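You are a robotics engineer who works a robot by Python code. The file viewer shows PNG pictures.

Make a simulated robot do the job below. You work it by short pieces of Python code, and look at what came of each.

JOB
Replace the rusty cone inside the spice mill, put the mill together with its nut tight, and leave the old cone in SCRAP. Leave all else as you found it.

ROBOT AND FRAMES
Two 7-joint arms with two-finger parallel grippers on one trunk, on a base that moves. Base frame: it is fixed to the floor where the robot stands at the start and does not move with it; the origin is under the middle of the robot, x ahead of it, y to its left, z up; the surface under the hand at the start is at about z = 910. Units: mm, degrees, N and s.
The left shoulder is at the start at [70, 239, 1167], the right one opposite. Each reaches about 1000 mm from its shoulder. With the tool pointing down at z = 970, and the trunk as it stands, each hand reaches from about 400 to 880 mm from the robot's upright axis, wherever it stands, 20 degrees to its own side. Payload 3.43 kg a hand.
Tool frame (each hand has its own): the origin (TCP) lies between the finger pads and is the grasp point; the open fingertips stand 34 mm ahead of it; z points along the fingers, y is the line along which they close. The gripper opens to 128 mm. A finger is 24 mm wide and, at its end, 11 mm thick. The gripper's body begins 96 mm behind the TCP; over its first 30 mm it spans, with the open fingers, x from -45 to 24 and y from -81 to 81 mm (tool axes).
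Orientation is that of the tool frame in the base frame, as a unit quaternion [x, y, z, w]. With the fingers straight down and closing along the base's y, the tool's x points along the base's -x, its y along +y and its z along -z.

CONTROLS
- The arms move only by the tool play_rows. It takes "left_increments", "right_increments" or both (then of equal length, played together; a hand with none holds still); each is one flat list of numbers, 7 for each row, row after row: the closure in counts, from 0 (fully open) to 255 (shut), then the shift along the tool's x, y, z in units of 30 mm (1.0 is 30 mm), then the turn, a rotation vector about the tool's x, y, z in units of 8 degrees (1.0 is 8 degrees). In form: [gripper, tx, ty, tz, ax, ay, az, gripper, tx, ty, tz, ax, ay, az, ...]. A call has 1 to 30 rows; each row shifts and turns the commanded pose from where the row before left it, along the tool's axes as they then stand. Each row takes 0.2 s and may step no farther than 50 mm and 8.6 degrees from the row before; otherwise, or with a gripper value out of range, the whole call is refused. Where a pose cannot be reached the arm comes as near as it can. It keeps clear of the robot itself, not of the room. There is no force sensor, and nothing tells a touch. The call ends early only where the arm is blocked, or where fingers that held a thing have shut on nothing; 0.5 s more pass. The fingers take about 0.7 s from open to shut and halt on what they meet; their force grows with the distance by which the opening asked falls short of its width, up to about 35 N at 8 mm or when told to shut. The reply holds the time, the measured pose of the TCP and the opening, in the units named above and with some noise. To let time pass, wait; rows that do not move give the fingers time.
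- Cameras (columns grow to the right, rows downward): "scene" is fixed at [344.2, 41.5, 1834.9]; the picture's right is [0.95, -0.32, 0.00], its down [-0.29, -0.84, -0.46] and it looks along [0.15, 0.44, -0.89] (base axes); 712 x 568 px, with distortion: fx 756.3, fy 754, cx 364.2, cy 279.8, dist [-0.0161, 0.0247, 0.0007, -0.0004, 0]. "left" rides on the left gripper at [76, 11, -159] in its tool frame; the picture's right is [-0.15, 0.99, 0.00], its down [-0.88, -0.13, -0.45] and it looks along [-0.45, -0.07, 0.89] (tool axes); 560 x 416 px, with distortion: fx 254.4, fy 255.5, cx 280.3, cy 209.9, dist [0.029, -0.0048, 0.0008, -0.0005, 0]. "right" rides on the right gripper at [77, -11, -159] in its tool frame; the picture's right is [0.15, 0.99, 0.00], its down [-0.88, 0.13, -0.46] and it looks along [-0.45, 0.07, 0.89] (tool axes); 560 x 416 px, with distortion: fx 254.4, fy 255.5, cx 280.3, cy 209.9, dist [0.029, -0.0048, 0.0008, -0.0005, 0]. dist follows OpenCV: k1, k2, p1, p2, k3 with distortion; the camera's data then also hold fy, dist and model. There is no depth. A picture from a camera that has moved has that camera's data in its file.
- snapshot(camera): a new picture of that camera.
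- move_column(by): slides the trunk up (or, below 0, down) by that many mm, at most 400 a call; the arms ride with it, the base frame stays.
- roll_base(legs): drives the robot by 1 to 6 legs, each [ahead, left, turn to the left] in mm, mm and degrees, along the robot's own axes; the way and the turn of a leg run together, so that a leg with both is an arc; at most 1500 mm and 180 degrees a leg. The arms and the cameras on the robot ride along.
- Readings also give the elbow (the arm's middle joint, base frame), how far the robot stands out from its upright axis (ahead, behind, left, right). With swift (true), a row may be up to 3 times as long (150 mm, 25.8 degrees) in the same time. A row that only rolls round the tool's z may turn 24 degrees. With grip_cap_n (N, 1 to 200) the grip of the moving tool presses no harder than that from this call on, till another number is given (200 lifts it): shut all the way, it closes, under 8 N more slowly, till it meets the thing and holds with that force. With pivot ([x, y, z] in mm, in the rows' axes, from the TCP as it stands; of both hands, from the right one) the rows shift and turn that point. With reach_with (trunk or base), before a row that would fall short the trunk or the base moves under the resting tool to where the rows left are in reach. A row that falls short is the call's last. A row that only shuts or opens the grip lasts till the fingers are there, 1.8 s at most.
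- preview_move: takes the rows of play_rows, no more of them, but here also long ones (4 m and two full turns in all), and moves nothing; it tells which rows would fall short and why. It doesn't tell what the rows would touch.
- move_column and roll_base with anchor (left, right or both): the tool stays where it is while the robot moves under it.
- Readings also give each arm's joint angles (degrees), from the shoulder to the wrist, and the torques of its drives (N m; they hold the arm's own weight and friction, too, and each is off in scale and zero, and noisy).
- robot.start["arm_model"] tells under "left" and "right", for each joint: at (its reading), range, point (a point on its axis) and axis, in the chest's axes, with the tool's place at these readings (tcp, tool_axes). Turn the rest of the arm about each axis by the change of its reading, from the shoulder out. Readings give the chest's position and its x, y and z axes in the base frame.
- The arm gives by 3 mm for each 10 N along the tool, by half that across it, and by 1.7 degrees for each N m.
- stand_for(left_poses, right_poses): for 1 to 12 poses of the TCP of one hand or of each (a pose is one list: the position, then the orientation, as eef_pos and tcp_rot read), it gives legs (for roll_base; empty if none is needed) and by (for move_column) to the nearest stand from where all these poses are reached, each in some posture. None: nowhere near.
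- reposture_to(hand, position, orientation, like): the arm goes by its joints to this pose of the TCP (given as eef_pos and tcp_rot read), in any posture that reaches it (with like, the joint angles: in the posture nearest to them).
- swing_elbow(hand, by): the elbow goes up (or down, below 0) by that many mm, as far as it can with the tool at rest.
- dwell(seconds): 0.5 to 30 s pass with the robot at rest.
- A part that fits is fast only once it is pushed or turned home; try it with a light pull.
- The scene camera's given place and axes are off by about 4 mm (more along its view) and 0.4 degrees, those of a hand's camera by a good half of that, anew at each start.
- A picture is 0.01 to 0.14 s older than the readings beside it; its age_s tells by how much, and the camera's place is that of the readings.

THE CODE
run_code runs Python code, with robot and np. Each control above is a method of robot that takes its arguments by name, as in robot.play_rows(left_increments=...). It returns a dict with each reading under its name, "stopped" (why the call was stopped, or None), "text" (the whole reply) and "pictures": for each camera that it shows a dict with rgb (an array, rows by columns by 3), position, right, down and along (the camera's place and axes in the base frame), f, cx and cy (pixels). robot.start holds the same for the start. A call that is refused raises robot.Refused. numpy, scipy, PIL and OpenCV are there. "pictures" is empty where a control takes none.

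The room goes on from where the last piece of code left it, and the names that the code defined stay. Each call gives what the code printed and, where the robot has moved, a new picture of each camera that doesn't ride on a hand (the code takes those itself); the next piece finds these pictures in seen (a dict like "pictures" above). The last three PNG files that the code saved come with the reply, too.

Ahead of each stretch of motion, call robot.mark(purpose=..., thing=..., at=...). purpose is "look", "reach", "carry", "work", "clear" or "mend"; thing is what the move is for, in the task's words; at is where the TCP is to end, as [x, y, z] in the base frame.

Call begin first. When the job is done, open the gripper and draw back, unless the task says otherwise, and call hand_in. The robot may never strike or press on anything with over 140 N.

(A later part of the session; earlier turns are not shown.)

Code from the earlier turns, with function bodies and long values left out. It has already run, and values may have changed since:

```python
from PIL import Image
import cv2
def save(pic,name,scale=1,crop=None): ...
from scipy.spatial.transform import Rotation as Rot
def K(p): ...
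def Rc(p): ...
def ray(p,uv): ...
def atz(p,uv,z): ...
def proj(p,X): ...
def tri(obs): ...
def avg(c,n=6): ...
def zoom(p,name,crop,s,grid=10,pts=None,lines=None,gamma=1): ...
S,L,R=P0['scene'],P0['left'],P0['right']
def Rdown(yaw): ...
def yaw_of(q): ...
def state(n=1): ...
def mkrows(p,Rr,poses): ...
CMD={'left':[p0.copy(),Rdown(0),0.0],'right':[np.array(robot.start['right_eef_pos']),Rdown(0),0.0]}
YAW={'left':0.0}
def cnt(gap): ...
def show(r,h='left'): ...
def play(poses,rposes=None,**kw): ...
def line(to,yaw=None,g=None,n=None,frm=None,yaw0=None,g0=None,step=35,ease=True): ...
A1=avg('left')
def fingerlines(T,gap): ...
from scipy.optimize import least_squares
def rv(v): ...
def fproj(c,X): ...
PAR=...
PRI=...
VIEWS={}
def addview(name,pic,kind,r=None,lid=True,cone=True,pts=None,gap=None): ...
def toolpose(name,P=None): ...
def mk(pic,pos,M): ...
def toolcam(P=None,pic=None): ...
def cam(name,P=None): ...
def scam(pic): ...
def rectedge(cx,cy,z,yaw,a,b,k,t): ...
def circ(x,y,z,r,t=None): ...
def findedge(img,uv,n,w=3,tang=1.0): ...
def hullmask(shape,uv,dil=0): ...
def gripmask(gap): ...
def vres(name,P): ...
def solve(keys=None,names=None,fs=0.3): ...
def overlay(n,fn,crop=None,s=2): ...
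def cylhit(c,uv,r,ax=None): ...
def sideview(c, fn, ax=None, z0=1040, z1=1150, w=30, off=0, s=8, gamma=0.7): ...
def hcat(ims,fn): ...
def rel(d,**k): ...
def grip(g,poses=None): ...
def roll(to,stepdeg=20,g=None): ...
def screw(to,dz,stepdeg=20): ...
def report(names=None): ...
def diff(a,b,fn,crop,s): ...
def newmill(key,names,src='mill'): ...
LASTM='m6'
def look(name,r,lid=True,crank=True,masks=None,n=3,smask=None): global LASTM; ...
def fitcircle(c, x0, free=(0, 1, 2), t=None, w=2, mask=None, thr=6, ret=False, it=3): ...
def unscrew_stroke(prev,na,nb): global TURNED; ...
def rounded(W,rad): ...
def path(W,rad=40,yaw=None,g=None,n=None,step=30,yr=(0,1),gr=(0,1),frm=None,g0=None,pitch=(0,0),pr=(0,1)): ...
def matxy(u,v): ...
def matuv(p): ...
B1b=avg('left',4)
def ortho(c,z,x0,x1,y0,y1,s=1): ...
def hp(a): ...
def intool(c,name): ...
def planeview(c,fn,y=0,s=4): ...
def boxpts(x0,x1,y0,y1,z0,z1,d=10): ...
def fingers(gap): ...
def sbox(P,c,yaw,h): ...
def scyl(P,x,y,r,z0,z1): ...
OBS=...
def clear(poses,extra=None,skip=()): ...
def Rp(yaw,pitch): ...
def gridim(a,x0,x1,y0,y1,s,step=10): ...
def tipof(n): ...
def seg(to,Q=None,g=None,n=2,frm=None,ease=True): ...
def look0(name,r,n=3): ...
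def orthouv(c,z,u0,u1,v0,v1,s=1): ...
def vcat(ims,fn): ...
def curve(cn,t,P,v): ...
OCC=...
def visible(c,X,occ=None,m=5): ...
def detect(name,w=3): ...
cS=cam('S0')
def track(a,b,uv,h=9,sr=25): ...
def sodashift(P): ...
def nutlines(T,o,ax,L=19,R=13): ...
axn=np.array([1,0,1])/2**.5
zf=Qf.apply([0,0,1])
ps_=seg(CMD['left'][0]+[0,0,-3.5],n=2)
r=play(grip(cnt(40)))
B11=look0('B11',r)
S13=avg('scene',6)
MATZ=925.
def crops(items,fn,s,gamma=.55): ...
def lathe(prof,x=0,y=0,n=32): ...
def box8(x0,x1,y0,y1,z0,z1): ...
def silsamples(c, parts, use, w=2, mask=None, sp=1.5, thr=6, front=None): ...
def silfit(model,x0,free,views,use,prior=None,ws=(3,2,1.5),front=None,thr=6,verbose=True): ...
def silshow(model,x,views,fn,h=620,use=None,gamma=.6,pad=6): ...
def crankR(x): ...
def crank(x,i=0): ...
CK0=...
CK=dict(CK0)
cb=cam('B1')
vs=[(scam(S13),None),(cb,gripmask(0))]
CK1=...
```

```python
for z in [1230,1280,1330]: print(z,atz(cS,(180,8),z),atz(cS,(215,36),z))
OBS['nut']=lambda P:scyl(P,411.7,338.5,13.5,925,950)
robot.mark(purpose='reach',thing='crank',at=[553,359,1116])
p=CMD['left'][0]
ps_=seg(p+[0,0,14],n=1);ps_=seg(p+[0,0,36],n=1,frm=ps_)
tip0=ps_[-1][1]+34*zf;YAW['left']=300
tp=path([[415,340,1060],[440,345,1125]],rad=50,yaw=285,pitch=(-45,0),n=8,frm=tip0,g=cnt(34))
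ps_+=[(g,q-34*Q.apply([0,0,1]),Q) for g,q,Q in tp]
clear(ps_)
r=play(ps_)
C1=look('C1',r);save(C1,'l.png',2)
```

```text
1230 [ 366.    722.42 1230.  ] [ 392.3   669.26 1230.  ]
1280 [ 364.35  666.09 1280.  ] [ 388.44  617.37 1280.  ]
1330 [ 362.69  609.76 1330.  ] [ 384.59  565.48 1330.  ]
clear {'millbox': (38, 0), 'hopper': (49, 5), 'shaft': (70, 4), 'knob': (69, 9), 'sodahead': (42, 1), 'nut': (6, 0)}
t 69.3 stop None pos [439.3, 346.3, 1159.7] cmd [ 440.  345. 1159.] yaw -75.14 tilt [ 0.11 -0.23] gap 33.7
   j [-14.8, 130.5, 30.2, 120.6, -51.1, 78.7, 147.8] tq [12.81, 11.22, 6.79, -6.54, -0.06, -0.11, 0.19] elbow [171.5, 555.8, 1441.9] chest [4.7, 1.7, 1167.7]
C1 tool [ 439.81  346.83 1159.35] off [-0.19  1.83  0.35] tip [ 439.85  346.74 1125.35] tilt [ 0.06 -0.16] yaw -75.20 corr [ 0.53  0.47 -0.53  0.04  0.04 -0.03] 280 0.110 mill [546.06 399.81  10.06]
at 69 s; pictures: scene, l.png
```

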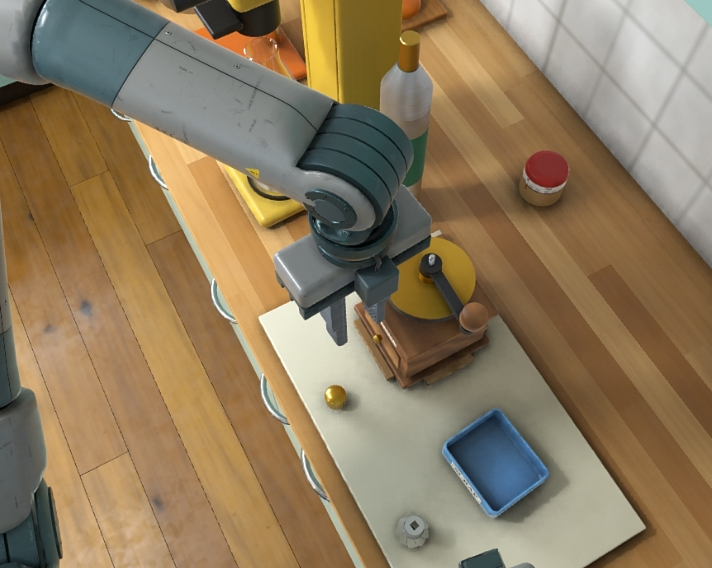

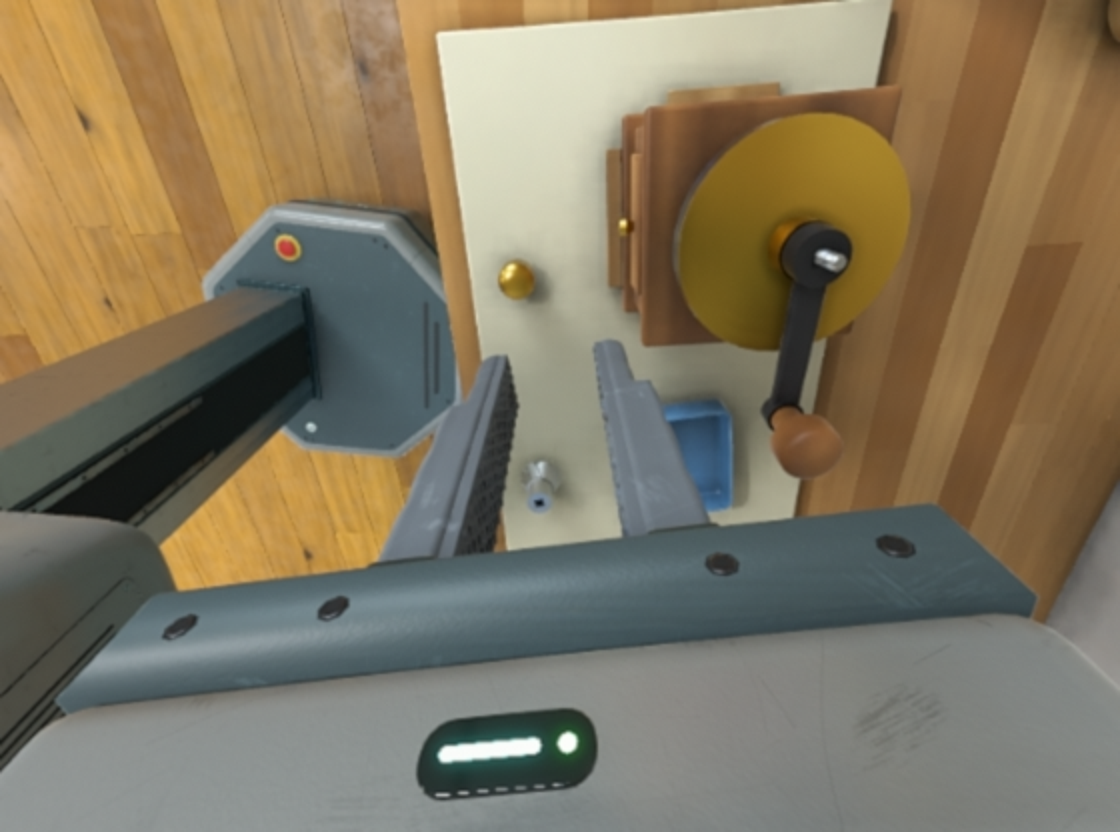

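```python
vs=[(scam(S13),None),(cb,gripmask(0)),(cam('C1'),gripmask(34))]
CK1=silfit(crank,CK1,['x','y','z','yaw','droop','roll'],vs,['hub','boss','arm','knob'],prior=dict(x=1,y=1,z=1,roll=2))
silshow(crank,CK1,vs,'r.png',700)
RY=Rot.from_quat([0,1,0,0])
def crankgrip(x,d=37,h=.5):
    Q=crankR(x);tip=np.array([x['x'],x['y'],x['z']])+Q.apply([d,0,h]);Qt=Q*RY;return tip-34*Qt.apply([0,0,1]),Qt
CK1['roll']=0
pg,Qc=crankgrip(CK1);print(pg)
ps_=path([pg+[-3,0,48],pg+[0,0,16]],rad=[(60,25)],yaw=360+CK1['yaw'],pitch=(0,CK1['droop']),g=cnt(30),n=7);clear(ps_)
r=play(ps_)
C2=look('C2',r);zoom(C2,'l.png',(200,70,360,280),5,gamma=.7)
vs2=[(cam('C2'),gripmask(30))]
CK2=silfit(crank,CK1,['x','y','z','yaw','droop','roll'],vs+vs2,['hub','boss','arm','knob'],prior=dict(x=1,y=1,z=1,roll=2))
print(crankgrip(CK2)[0])
```

```text
x=545.64(0.13) y=400.00(0.08) z=1085.56(0.25) yaw=-79.98(0.13) droop=6.61(0.23) roll=-1.12(0.27) | n 348 med 0.37
[ 552.73  359.9  1115.57]
clear {'millbox': (77, 6), 'hopper': (30, 6), 'shaft': (15, 4), 'knob': (16, 6)}
t 71.3 stop None pos [551.5, 361.8, 1133.4] cmd [ 552.73  359.9  1131.57] yaw -80.09 tilt [-1.03  6.25] gap 30.6
   j [-32.4, 138.2, 36.1, 103.3, -57.3, 80.3, 137.7] tq [18.16, 8.19, 7.36, -6.36, -0.16, -0.01, 0.17] elbow [271.1, 510.0, 1429.8] chest [4.5, 1.7, 1166.7]
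C2 tool [ 553.26  361.16 1133.03] off [0.53 1.27 1.46] tip [ 552.67  364.88 1099.24] tilt [-0.99  6.27] yaw -80.05 corr [ 0.34 -0.45 -0.08 -0.04 -0.02 -0.  ] 376 0.107 mill [546.1  399.77   9.97]
x=546.10(0.07) y=399.94(0.07) z=1084.87(0.16) yaw=-80.44(0.08) droop=5.70(0.16) roll=-0.71(0.21) | n 531 med 0.41
[ 553.21  360.32 1115.53]
at 71 s; pictures: scene, r.png, l.png
```

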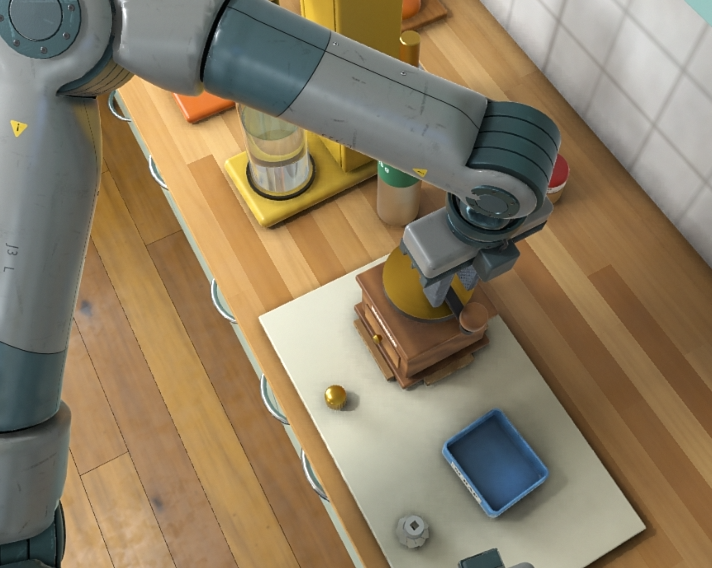

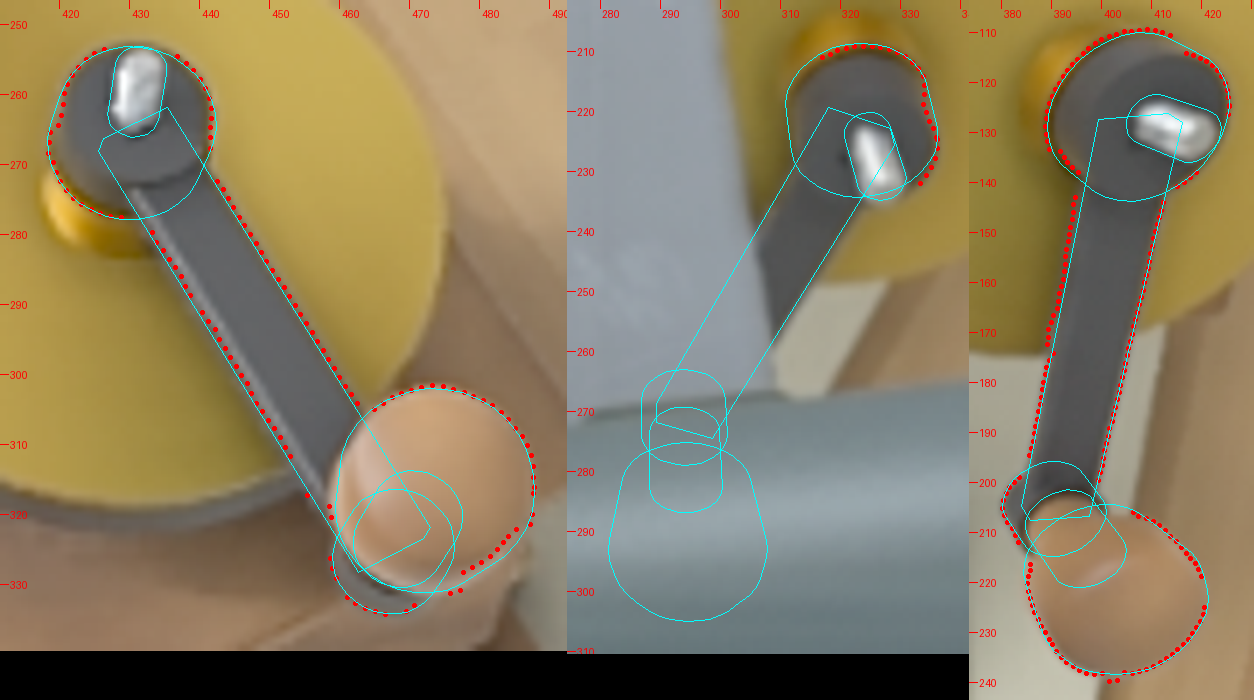

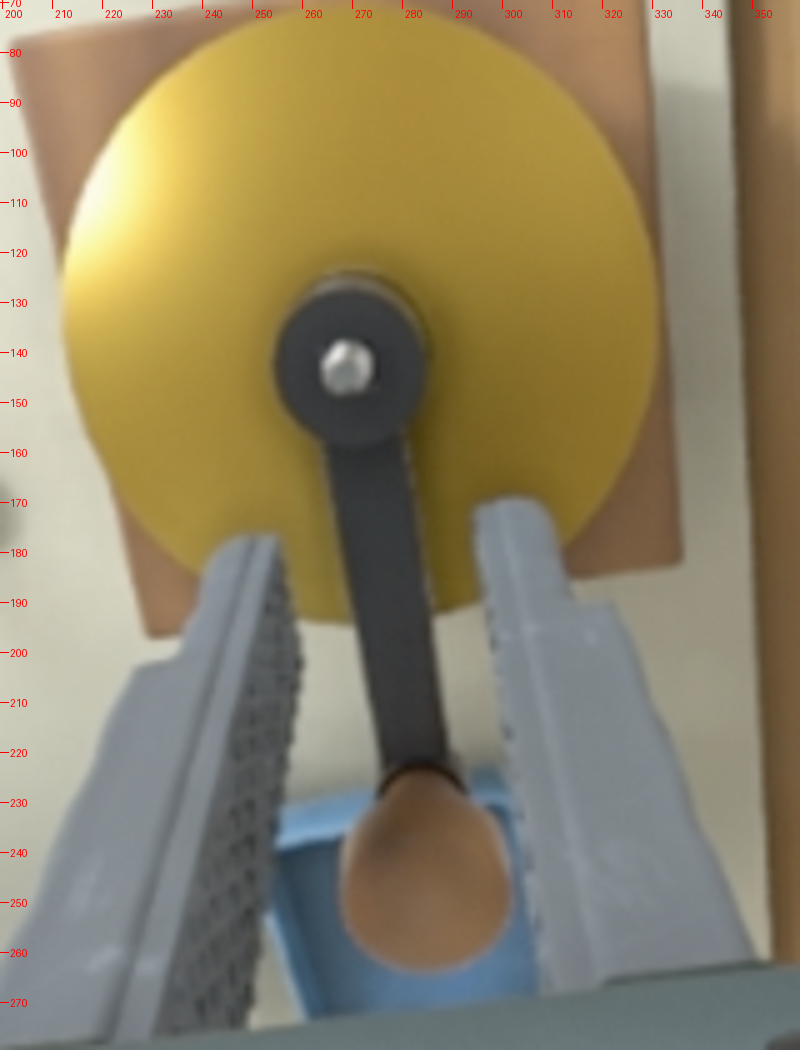

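```python
v0=[(cam('S0'),None),(cam('R0'),None),(cam('A1'),gripmask(80)),(cam('A2'),gripmask(56)),(cam('A3'),gripmask(44)),(cam('A4'),gripmask(26))]
def crank2(x,i):
    y=dict(x)
    if i<6: y.update(x=x['x0'],y=x['y0'],z=x['z0'],yaw=x['yaw0'],droop=x['d0'],roll=0,nut=1,stud=0)
    else: y.update(nut=0,stud=1,z=x['z0']+12*np.sin(np.radians(x['droop'])))
    return crank(y)
X=dict(CK2);X.update(x0=545.8,y0=399.8,z0=1085,yaw0=-80.25,d0=0.3,w=7,rh=12,hh=11,a0=5,a1=9.5,roll=0,zb=0)
X=silfit(crank2,X,['x0','y0','z0','yaw0','d0','x','y','yaw','droop','roll','w','rh','hh','a0','a1','rb','zb','L','rk','zk'],v0+vs+vs2,['hub','boss','arm','knob'],prior=dict(x0=.3,y0=.3,d0=.7,roll=1,zb=2))
class V: pass
silshow(lambda x,i:crank2(x,[1,8,9][i]),dict(X,_smp=[X['_smp'][i] for i in[1,8,9]]),[(v0+vs+vs2)[i] for i in [1,8,9]],'r.png',900)
print(crankgrip(dict(X,z=X['z0']+1.2,roll=0))[0])
```

```text
x0=545.71(0.09) y0=399.98(0.11) z0=1082.60(0.23) yaw0=-80.22(0.09) d0=-0.51(0.19) x=545.55(0.06) y=400.46(0.08) yaw=-80.13(0.07) droop=6.29(0.22) roll=-0.99(0.20) w=6.53(0.05) rh=12.01(0.07) hh=14.13(0.42) a0=7.09(0.32) a1=10.51(0.29) rb=8.56(0.14) zb=3.13(0.48) L=79.65(0.13) rk=14.66(0.06) zk=40.07(0.36) | n 931 med 0.23
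[ 552.5   360.5  1114.04]
at 71 s; pictures: r.png
```

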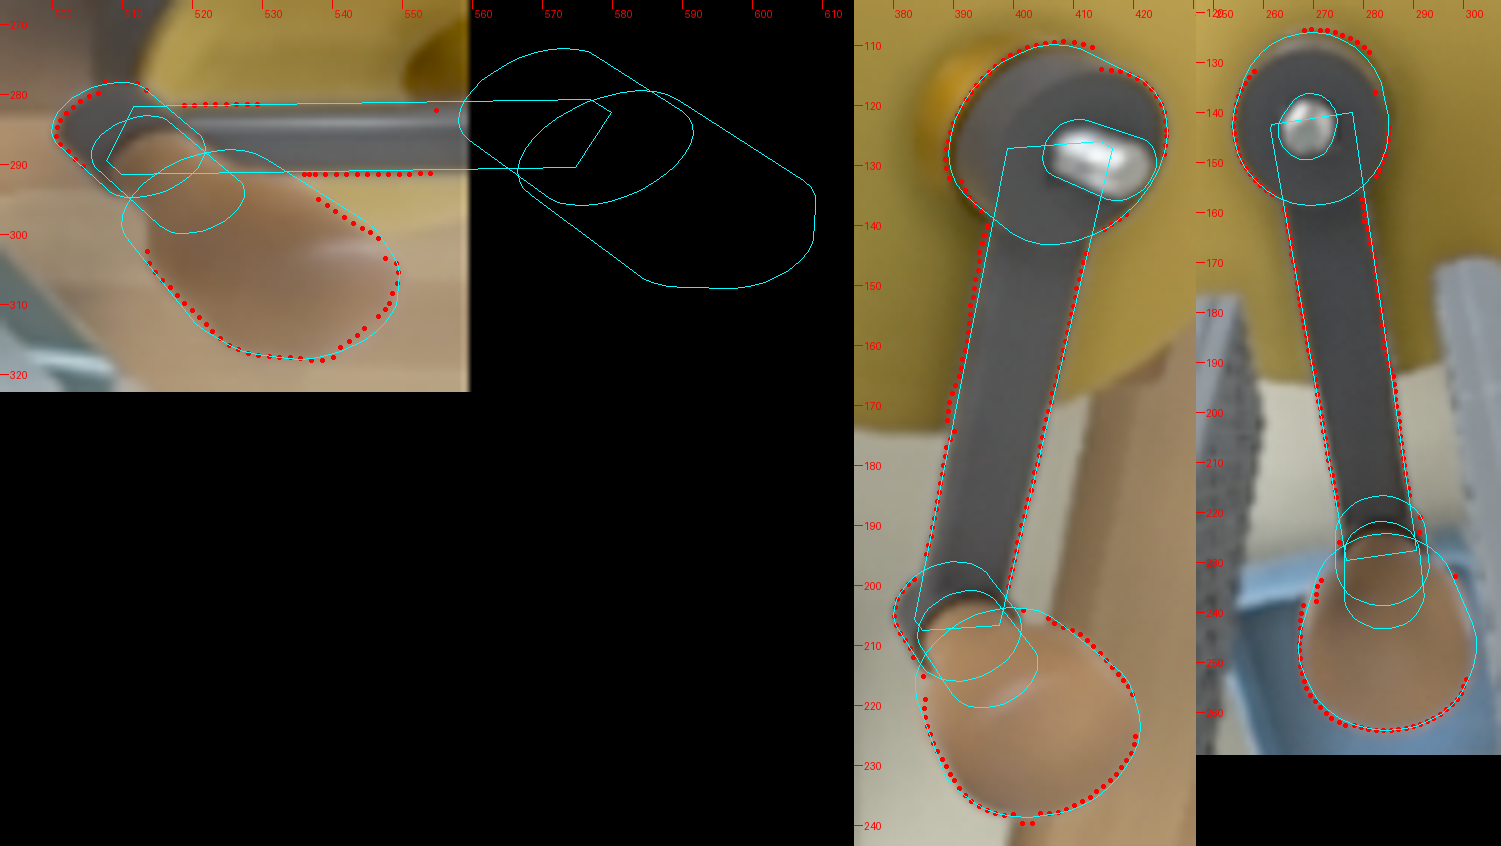

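```python
CKS=dict(X);CKS.update(hh=10.5,a0=3.6,a1=8,zb=0.3,zk=37.5,w=6.55,nut=0,stud=1,z=1086.8,roll=0)
d=np.array([552.7,360.3,1116.3])-toolpose('C2')[0]
r=play(grip(255,seg(CMD['left'][0]+d,g=cnt(22),n=3)),grip_cap_n=25)
C3=look('C3',r);S14=avg('scene',3)
vv=[(cam('C3'),gripmask(13))]
CK3=silfit(crank,CKS,['x','y','yaw'],vv,['hub','arm','knob'])
zoom(C3,'l.png',(220,100,340,280),6,gamma=.7)
```

```text
t 72.8 stop None pos [551.3, 359.0, 1116.3] cmd [ 552.17  359.03 1114.84] yaw -80.09 tilt [-1.04  6.41] gap 13.4
   j [-33.2, 138.2, 35.2, 104.9, -58.3, 78.3, 138.8] tq [18.09, 8.0, 7.62, -5.7, 0.6, 0.21, 0.15] elbow [275.7, 510.9, 1431.7] chest [5.0, 1.7, 1166.7]
C3 tool [ 552.11  360.   1115.89] off [-0.05  0.96  1.05] tip [ 551.51  363.88 1082.12] tilt [-1.01  6.54] yaw -80.09 corr [ 0.69  0.8  -0.26  0.08 -0.01  0.08] 395 0.102 mill [545.58 399.63   9.99]
x=545.16(0.07) y=399.59(0.12) yaw=-80.06(0.32) | n 50 med 0.17
at 73 s; pictures: scene, l.png
```

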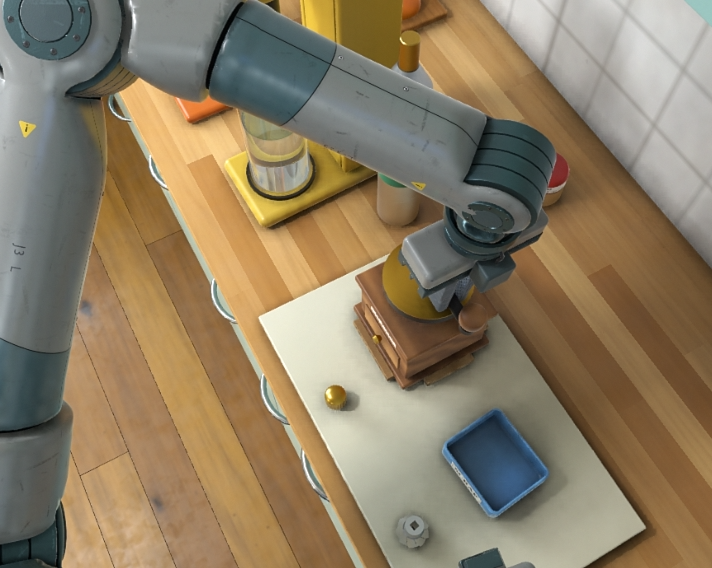

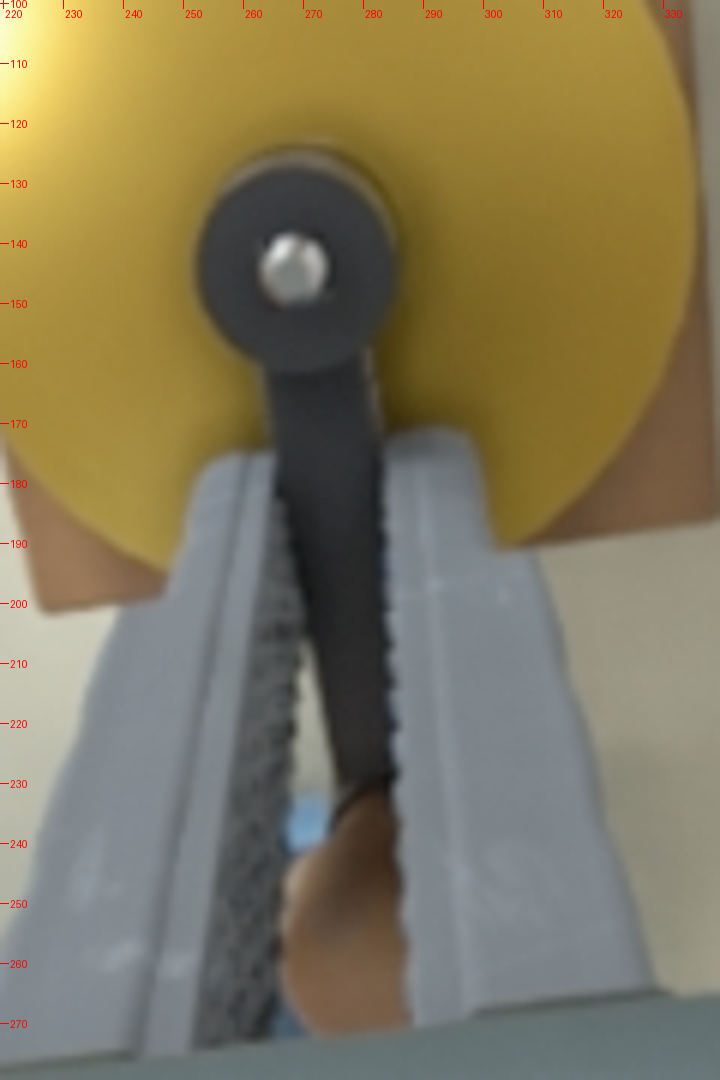

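```python
CRXY=matxy(-95,208-37);print(CRXY)
robot.mark(purpose='carry',thing='crank',at=[*CRXY,MATZ+34])
p,Rm=toolpose('C3');hub_t=Rm.T@(np.array([545.3,399.2,1092])-p);print(hub_t)
hubc=CMD['left'][0]+CMD['left'][1].apply(hub_t);yw=YAW['left'];ps_=[]
for pt,dz in [(4.5,0.7),(2,1.7),(0.5,4),(0,8),(0,14),(0,21),(0,28),(0,34),(0,38)]:
    Q=Rp(yw,pt);ps_.append((255,hubc+[0,0,dz]-Q.apply(hub_t),Q))
r=play(ps_)
C4=look('C4',r);S15=avg('scene',3)
zoom(C4,'l.png',(220,100,340,280),6,gamma=.7);zoom(S15,'s.png',(380,210,510,330),8,gamma=.7)
```

```text
[403.14 432.26]
[36.76 -0.02 28.33]
t 75.1 stop None pos [550.7, 360.8, 1157.8] cmd [ 551.64  362.   1157.26] yaw -80.02 tilt [ 0.18 -0.15] gap 13.3
   j [-30.7, 134.9, 37.8, 101.3, -53.7, 81.2, 134.7] tq [18.52, 9.92, 8.37, -6.91, 0.1, 0.06, 0.13] elbow [253.1, 529.7, 1423.0] chest [3.9, 1.3, 1168.5]
C4 tool [ 551.65  362.16 1156.78] off [ 0.01  0.15 -0.48] tip [ 551.76  362.14 1122.78] tilt [ 0.19 -0.03] yaw -80.02 corr [ 0.28  1.23 -0.97  0.08  0.   -0.01] 414 0.100 mill [545.63 399.32   9.88]
at 75 s; pictures: scene, l.png, s.png
```

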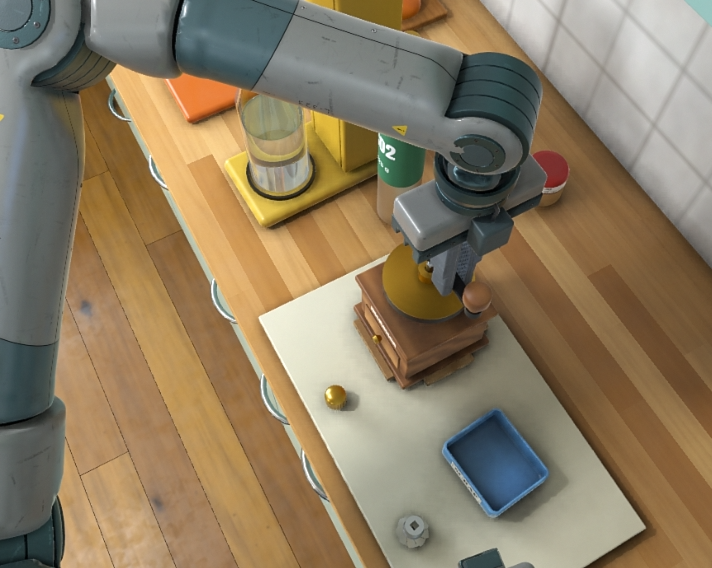

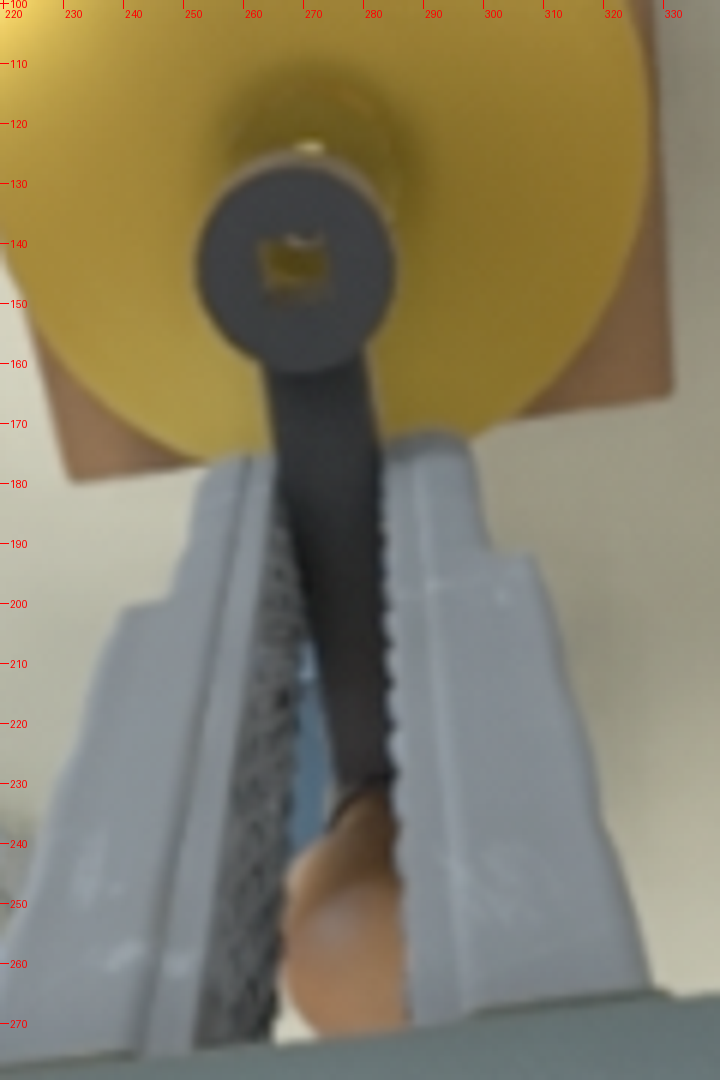

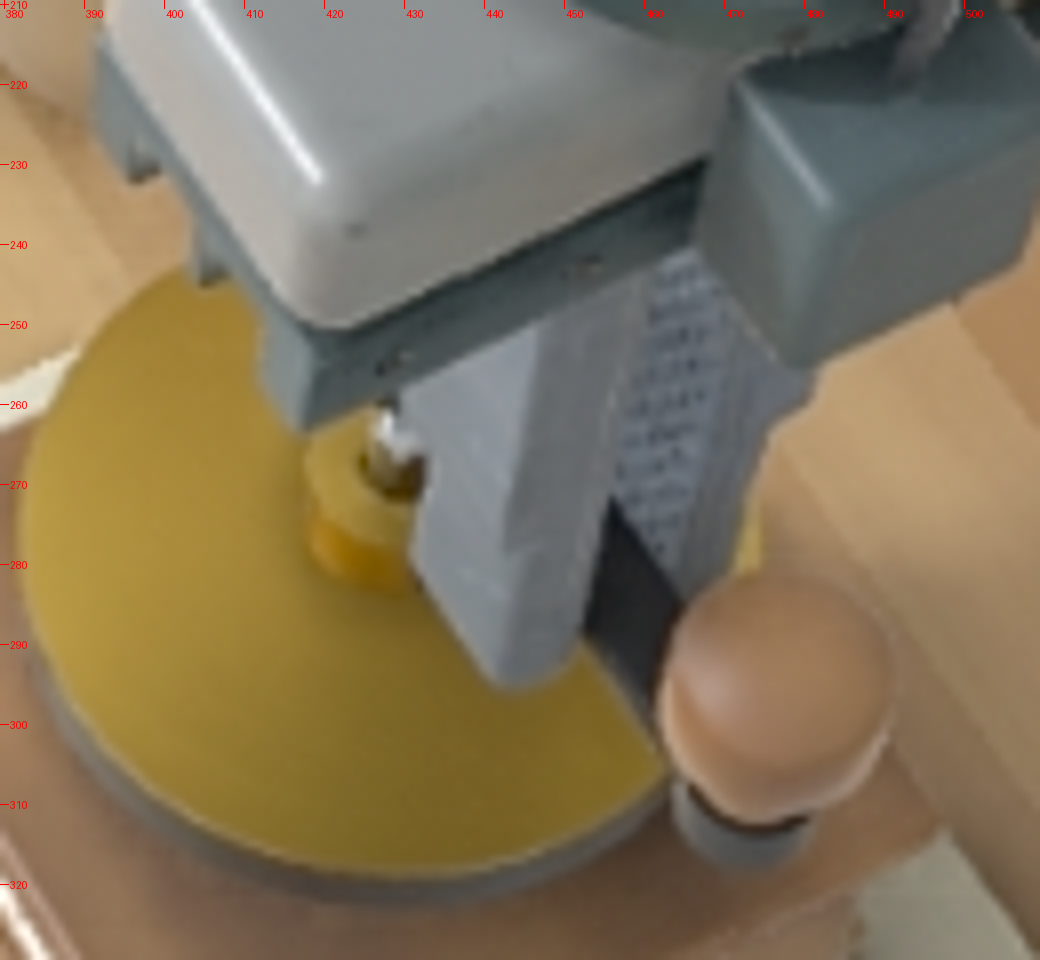

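```python
OBS.pop('knob');OCC=[OBS[k] for k in['millbox','hopper','shaft','co2','carafe','sodacol','tray']]+OCC[-3:-1]
CRXY=matxy(-112,206-37);print(CRXY)
robot.mark(purpose='carry',thing='crank',at=[*CRXY,MATZ+34.5])
p=CMD['left'][0]
ps_=path([[*CRXY,1170],[*CRXY,MATZ+34.5+9]],rad=[(70,70)],step=26);clear(ps_)
r=play(ps_)
def look(name,r,lid=True,crank=False,masks=None,n=3):
    global LASTM
    pic=avg('left',n); addview(name,pic,'left',r,lid=lid); v=VIEWS[name]; v['crank']=crank
    if masks: v['masks']=masks
    key='m'+name; newmill(key,[name],LASTM); PRI[key]=(PRI[key][0],np.array([.7,.7,.4]))
    with np.errstate(all='ignore'):
        for w,fs in [(4,1),(2,.3)]:
            detect(name,w); solve([name,key],[name],fs)
    LASTM=key
    p,Rm=toolpose(name);e=vres(name,PAR)
    print(name,'tool',p,'off',p-v['cmd'],'tip',p+34*Rm[:,2],'tilt',np.degrees(Rm[:2,2]),'yaw %.2f'%yaw_of(Rot.from_matrix(Rm).as_quat()),'corr',PAR[name],len(e),'%.3f'%np.median(np.abs(e)) if len(e) else None,'mill',PAR[key])
    return pic
C5=look('C5',r);S16=avg('scene',6)
save(C5,'l.png',2);zoom(S16,'s.png',(405,240,455,295),18,5,gamma=.7)
```

```text
[386.72 427.4 ]
clear {'millbox': (46, 13), 'hopper': (22, 13), 'shaft': (13, 1), 'nut': (66, 12)}
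t 78.4 stop None pos [385.7, 425.2, 969.2] cmd [386.72 427.4  968.5 ] yaw -80.02 tilt [ 0.18 -0.15] gap 13.3
   j [-19.7, 104.4, 18.4, 134.8, -81.9, 79.0, 148.8] tq [9.74, 16.11, 7.79, -2.33, -0.11, -0.12, 0.17] elbow [139.7, 646.5, 1267.8] chest [4.2, 1.4, 1166.7]
C5 tool [387.11 425.52 969.2 ] off [ 0.38 -1.88  0.7 ] tip [387.24 425.49 935.2 ] tilt [ 0.22 -0.05] yaw -80.10 corr [ 0.52  0.09  0.3   0.02 -0.03 -0.02] 27 0.092 mill [545.63 399.32   9.88]
at 78 s; pictures: scene, l.png, s.png
```

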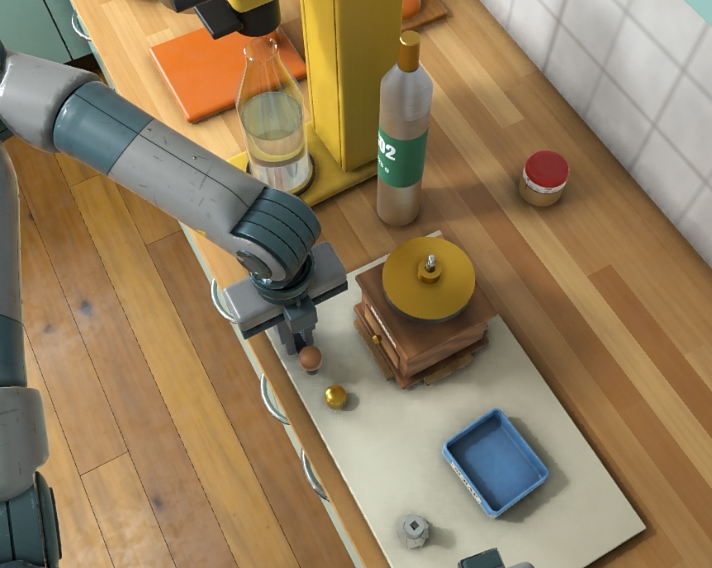

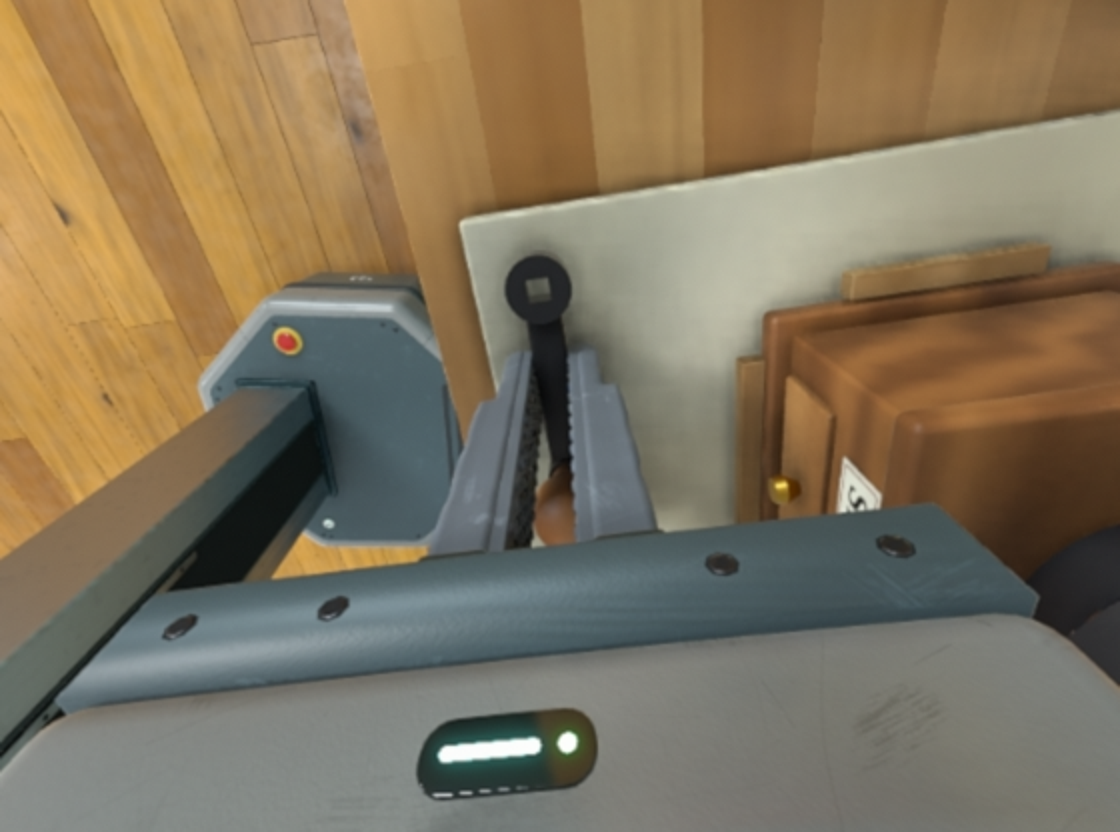

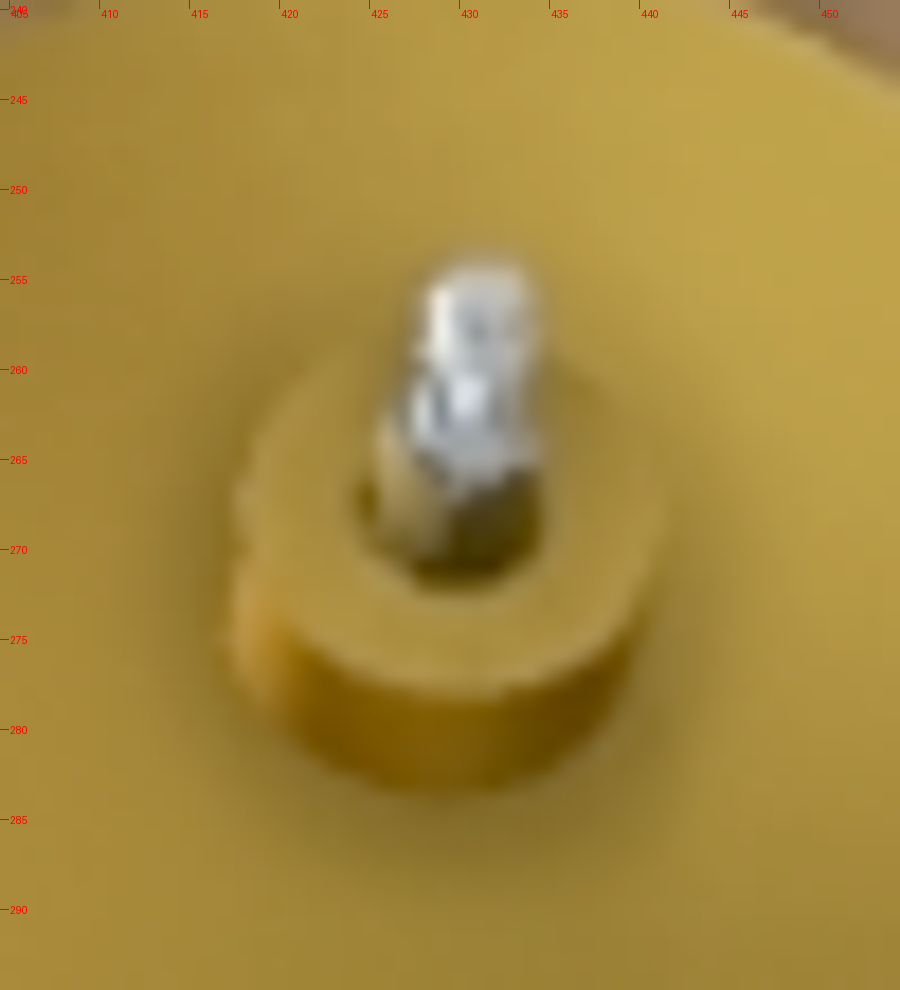

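```python
r=play(seg(CMD['left'][0]+[0,0,-11.3],n=3));C6=look('C6',r)
robot.mark(purpose='clear',thing='crank',at=[*CRXY,1020])
r=play(grip(cnt(28)));C7=look('C7',r)
crops([(p,(240,115,315,280)) for p in [C5,C6,C7]],'l.png',6,.7)
hcat([sideview(scam(S16),None,off=o,w=20,ax=[545.7,399.5],z1=1130) for o in [0,3.5,12.8]],'s.png')
print(fitcircle(scam(S16),[545.7,399.5,1085,12.8],free=(2,3),t=np.linspace(.45,.9,30),w=1.5),fitcircle(scam(S16),[545.7,399.5,1064.7,53.08],free=(0,1)))
```

```text
t 79.3 stop None pos [386.2, 425.8, 960.2] cmd [386.72 427.4  957.2 ] yaw -80.02 tilt [ 0.09 -0.07] gap 13.3
   j [-21.7, 104.0, 19.0, 134.7, -83.2, 78.4, 148.9] tq [8.85, 15.01, 6.62, -2.36, 0.02, -0.18, 0.05] elbow [140.2, 652.2, 1260.2] chest [4.1, 1.3, 1166.3]
C6 tool [387.87 426.72 960.06] off [ 1.15 -0.67  2.86] tip [387.93 426.7  926.06] tilt [ 0.1  -0.05] yaw -80.07 corr [ 0.55  0.1  -0.39 -0.01 -0.   -0.  ] 26 0.101 mill [545.63 399.32   9.88]
t 79.9 stop None pos [388.2, 426.3, 960.7] cmd [386.72 427.4  957.2 ] yaw -80.02 tilt [ 0.09 -0.07] gap 27.3
   j [-21.7, 104.1, 19.0, 134.6, -83.2, 78.4, 148.8] tq [8.1, 13.81, 5.3, -1.42, 0.48, 0.31, 0.09] elbow [141.7, 652.9, 1264.2] chest [4.3, 1.0, 1166.2]
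C7 tool [388.92 426.53 960.12] off [ 2.2  -0.87  2.92] tip [388.99 426.52 926.12] tilt [ 0.12 -0.02] yaw -80.09 corr [ 0.41  0.07 -0.49 -0.02  0.01 -0.  ] 27 0.089 mill [545.63 399.32   9.88]
(array([ 545.7 ,  399.5 , 1084.51,   12.51]), 27, 0.072) (array([ 545.57,  399.56, 1064.7 ,   53.08]), 117, 0.098)
at 80 s; pictures: scene, l.png, s.png
```

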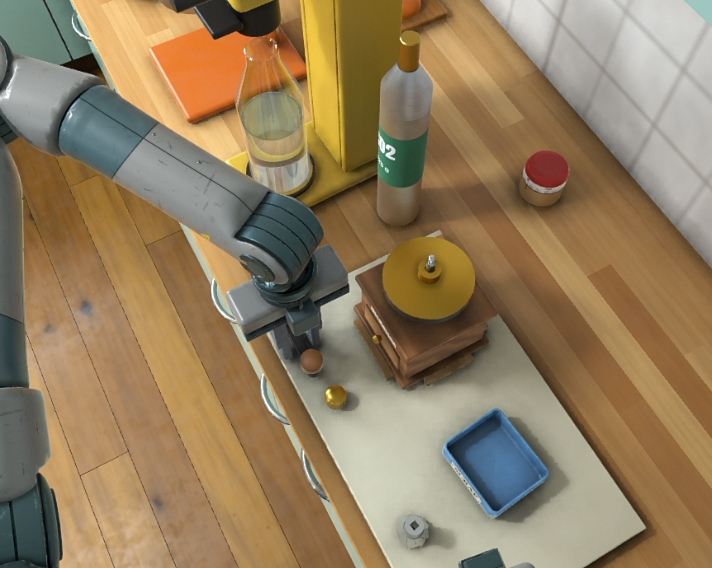

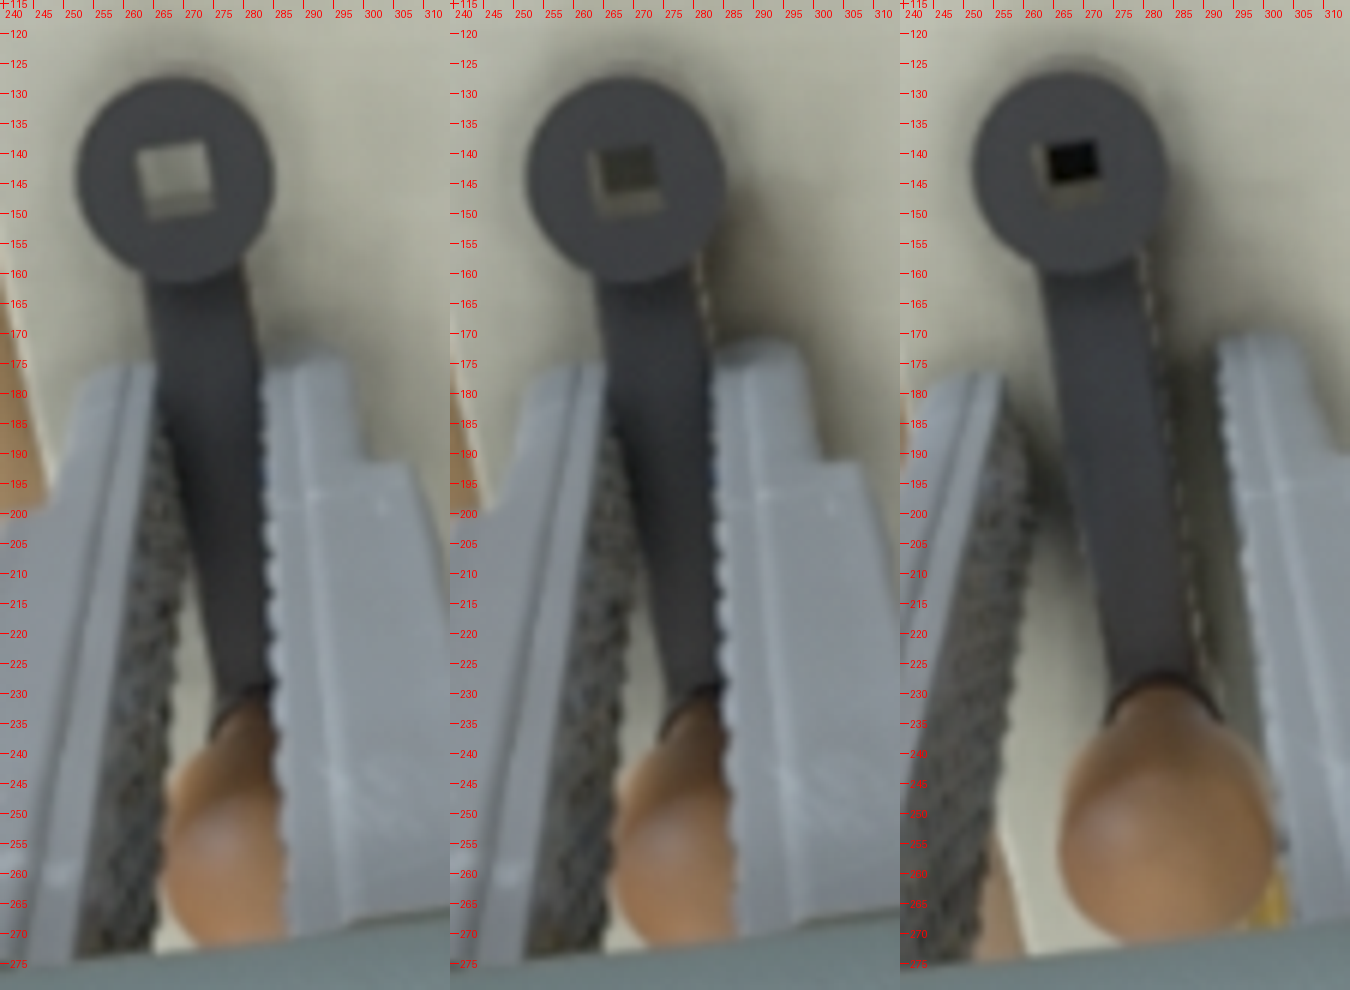

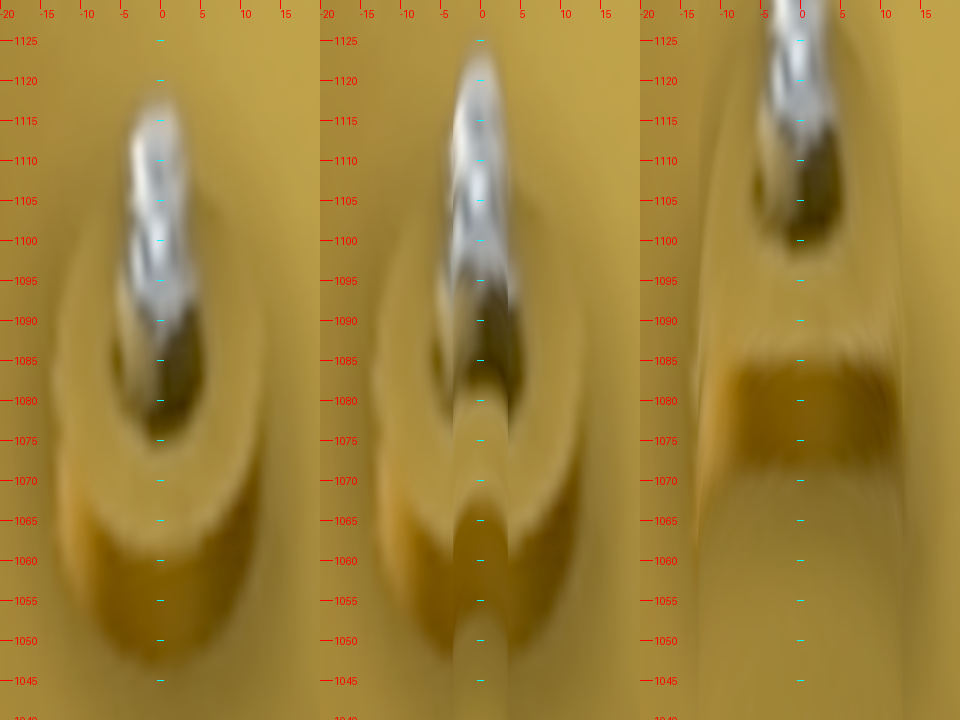

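```python
MATZ=925.7
OBS['knob']=lambda P:scyl(P,395.3,384,15,925,974)
OBS['shaft']=lambda P:np.minimum(scyl(P,545.7,399.5,12.7,1060,1085),scyl(P,545.7,399.5,5,1060,1111))
robot.mark(purpose='reach',thing='lid',at=[545.7,399.5,1108])
p=CMD['left'][0]
ps_=path([[p[0],p[1],1175],[546.2,399.5,1175],[546.2,399.5,1122]],rad=[(110,75),(70,35)],yaw=240,g=cnt(42),yr=(.3,.9),gr=(.2,.7),step=30);clear(ps_)
r=play(ps_)
D1=look('D1',r);S17=avg('scene',3)
zoom(D1,'l.png',(200,90,360,250),6,gamma=.7);zoom(S17,'s.png',(380,210,490,330),8,gamma=.7)
print(fitcircle(cam('D1'),[545.7,399.5,1064.7,53.08],mask=gripmask(42)))
```

```text
clear {'millbox': (45, 0), 'hopper': (22, 0), 'shaft': (8, 12), 'co2': (76, 12), 'nut': (67, 1), 'knob': (20, 1)}
t 83.1 stop None pos [545.4, 399.2, 1125.2] cmd [ 546.2  399.5 1122. ] yaw -119.84 tilt [0.1  0.06] gap 40.3
   j [-33.3, 128.3, 39.3, 102.7, -59.9, 82.8, 94.2] tq [17.16, 10.41, 8.13, -5.36, -0.08, -0.13, 0.18] elbow [245.0, 563.1, 1389.4] chest [4.0, 2.0, 1167.6]
D1 tool [ 546.85  400.73 1124.47] off [0.65 1.23 2.47] tip [ 546.86  400.8  1090.47] tilt [0.03 0.13] yaw -119.90 corr [ 0.45  1.2  -0.74  0.04  0.07 -0.05] 488 0.077 mill [545.53 399.42   9.86]
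(array([ 545.2 ,  399.04, 1063.98,   53.08]), 77, 0.1)
at 83 s; pictures: scene, l.png, s.png
```

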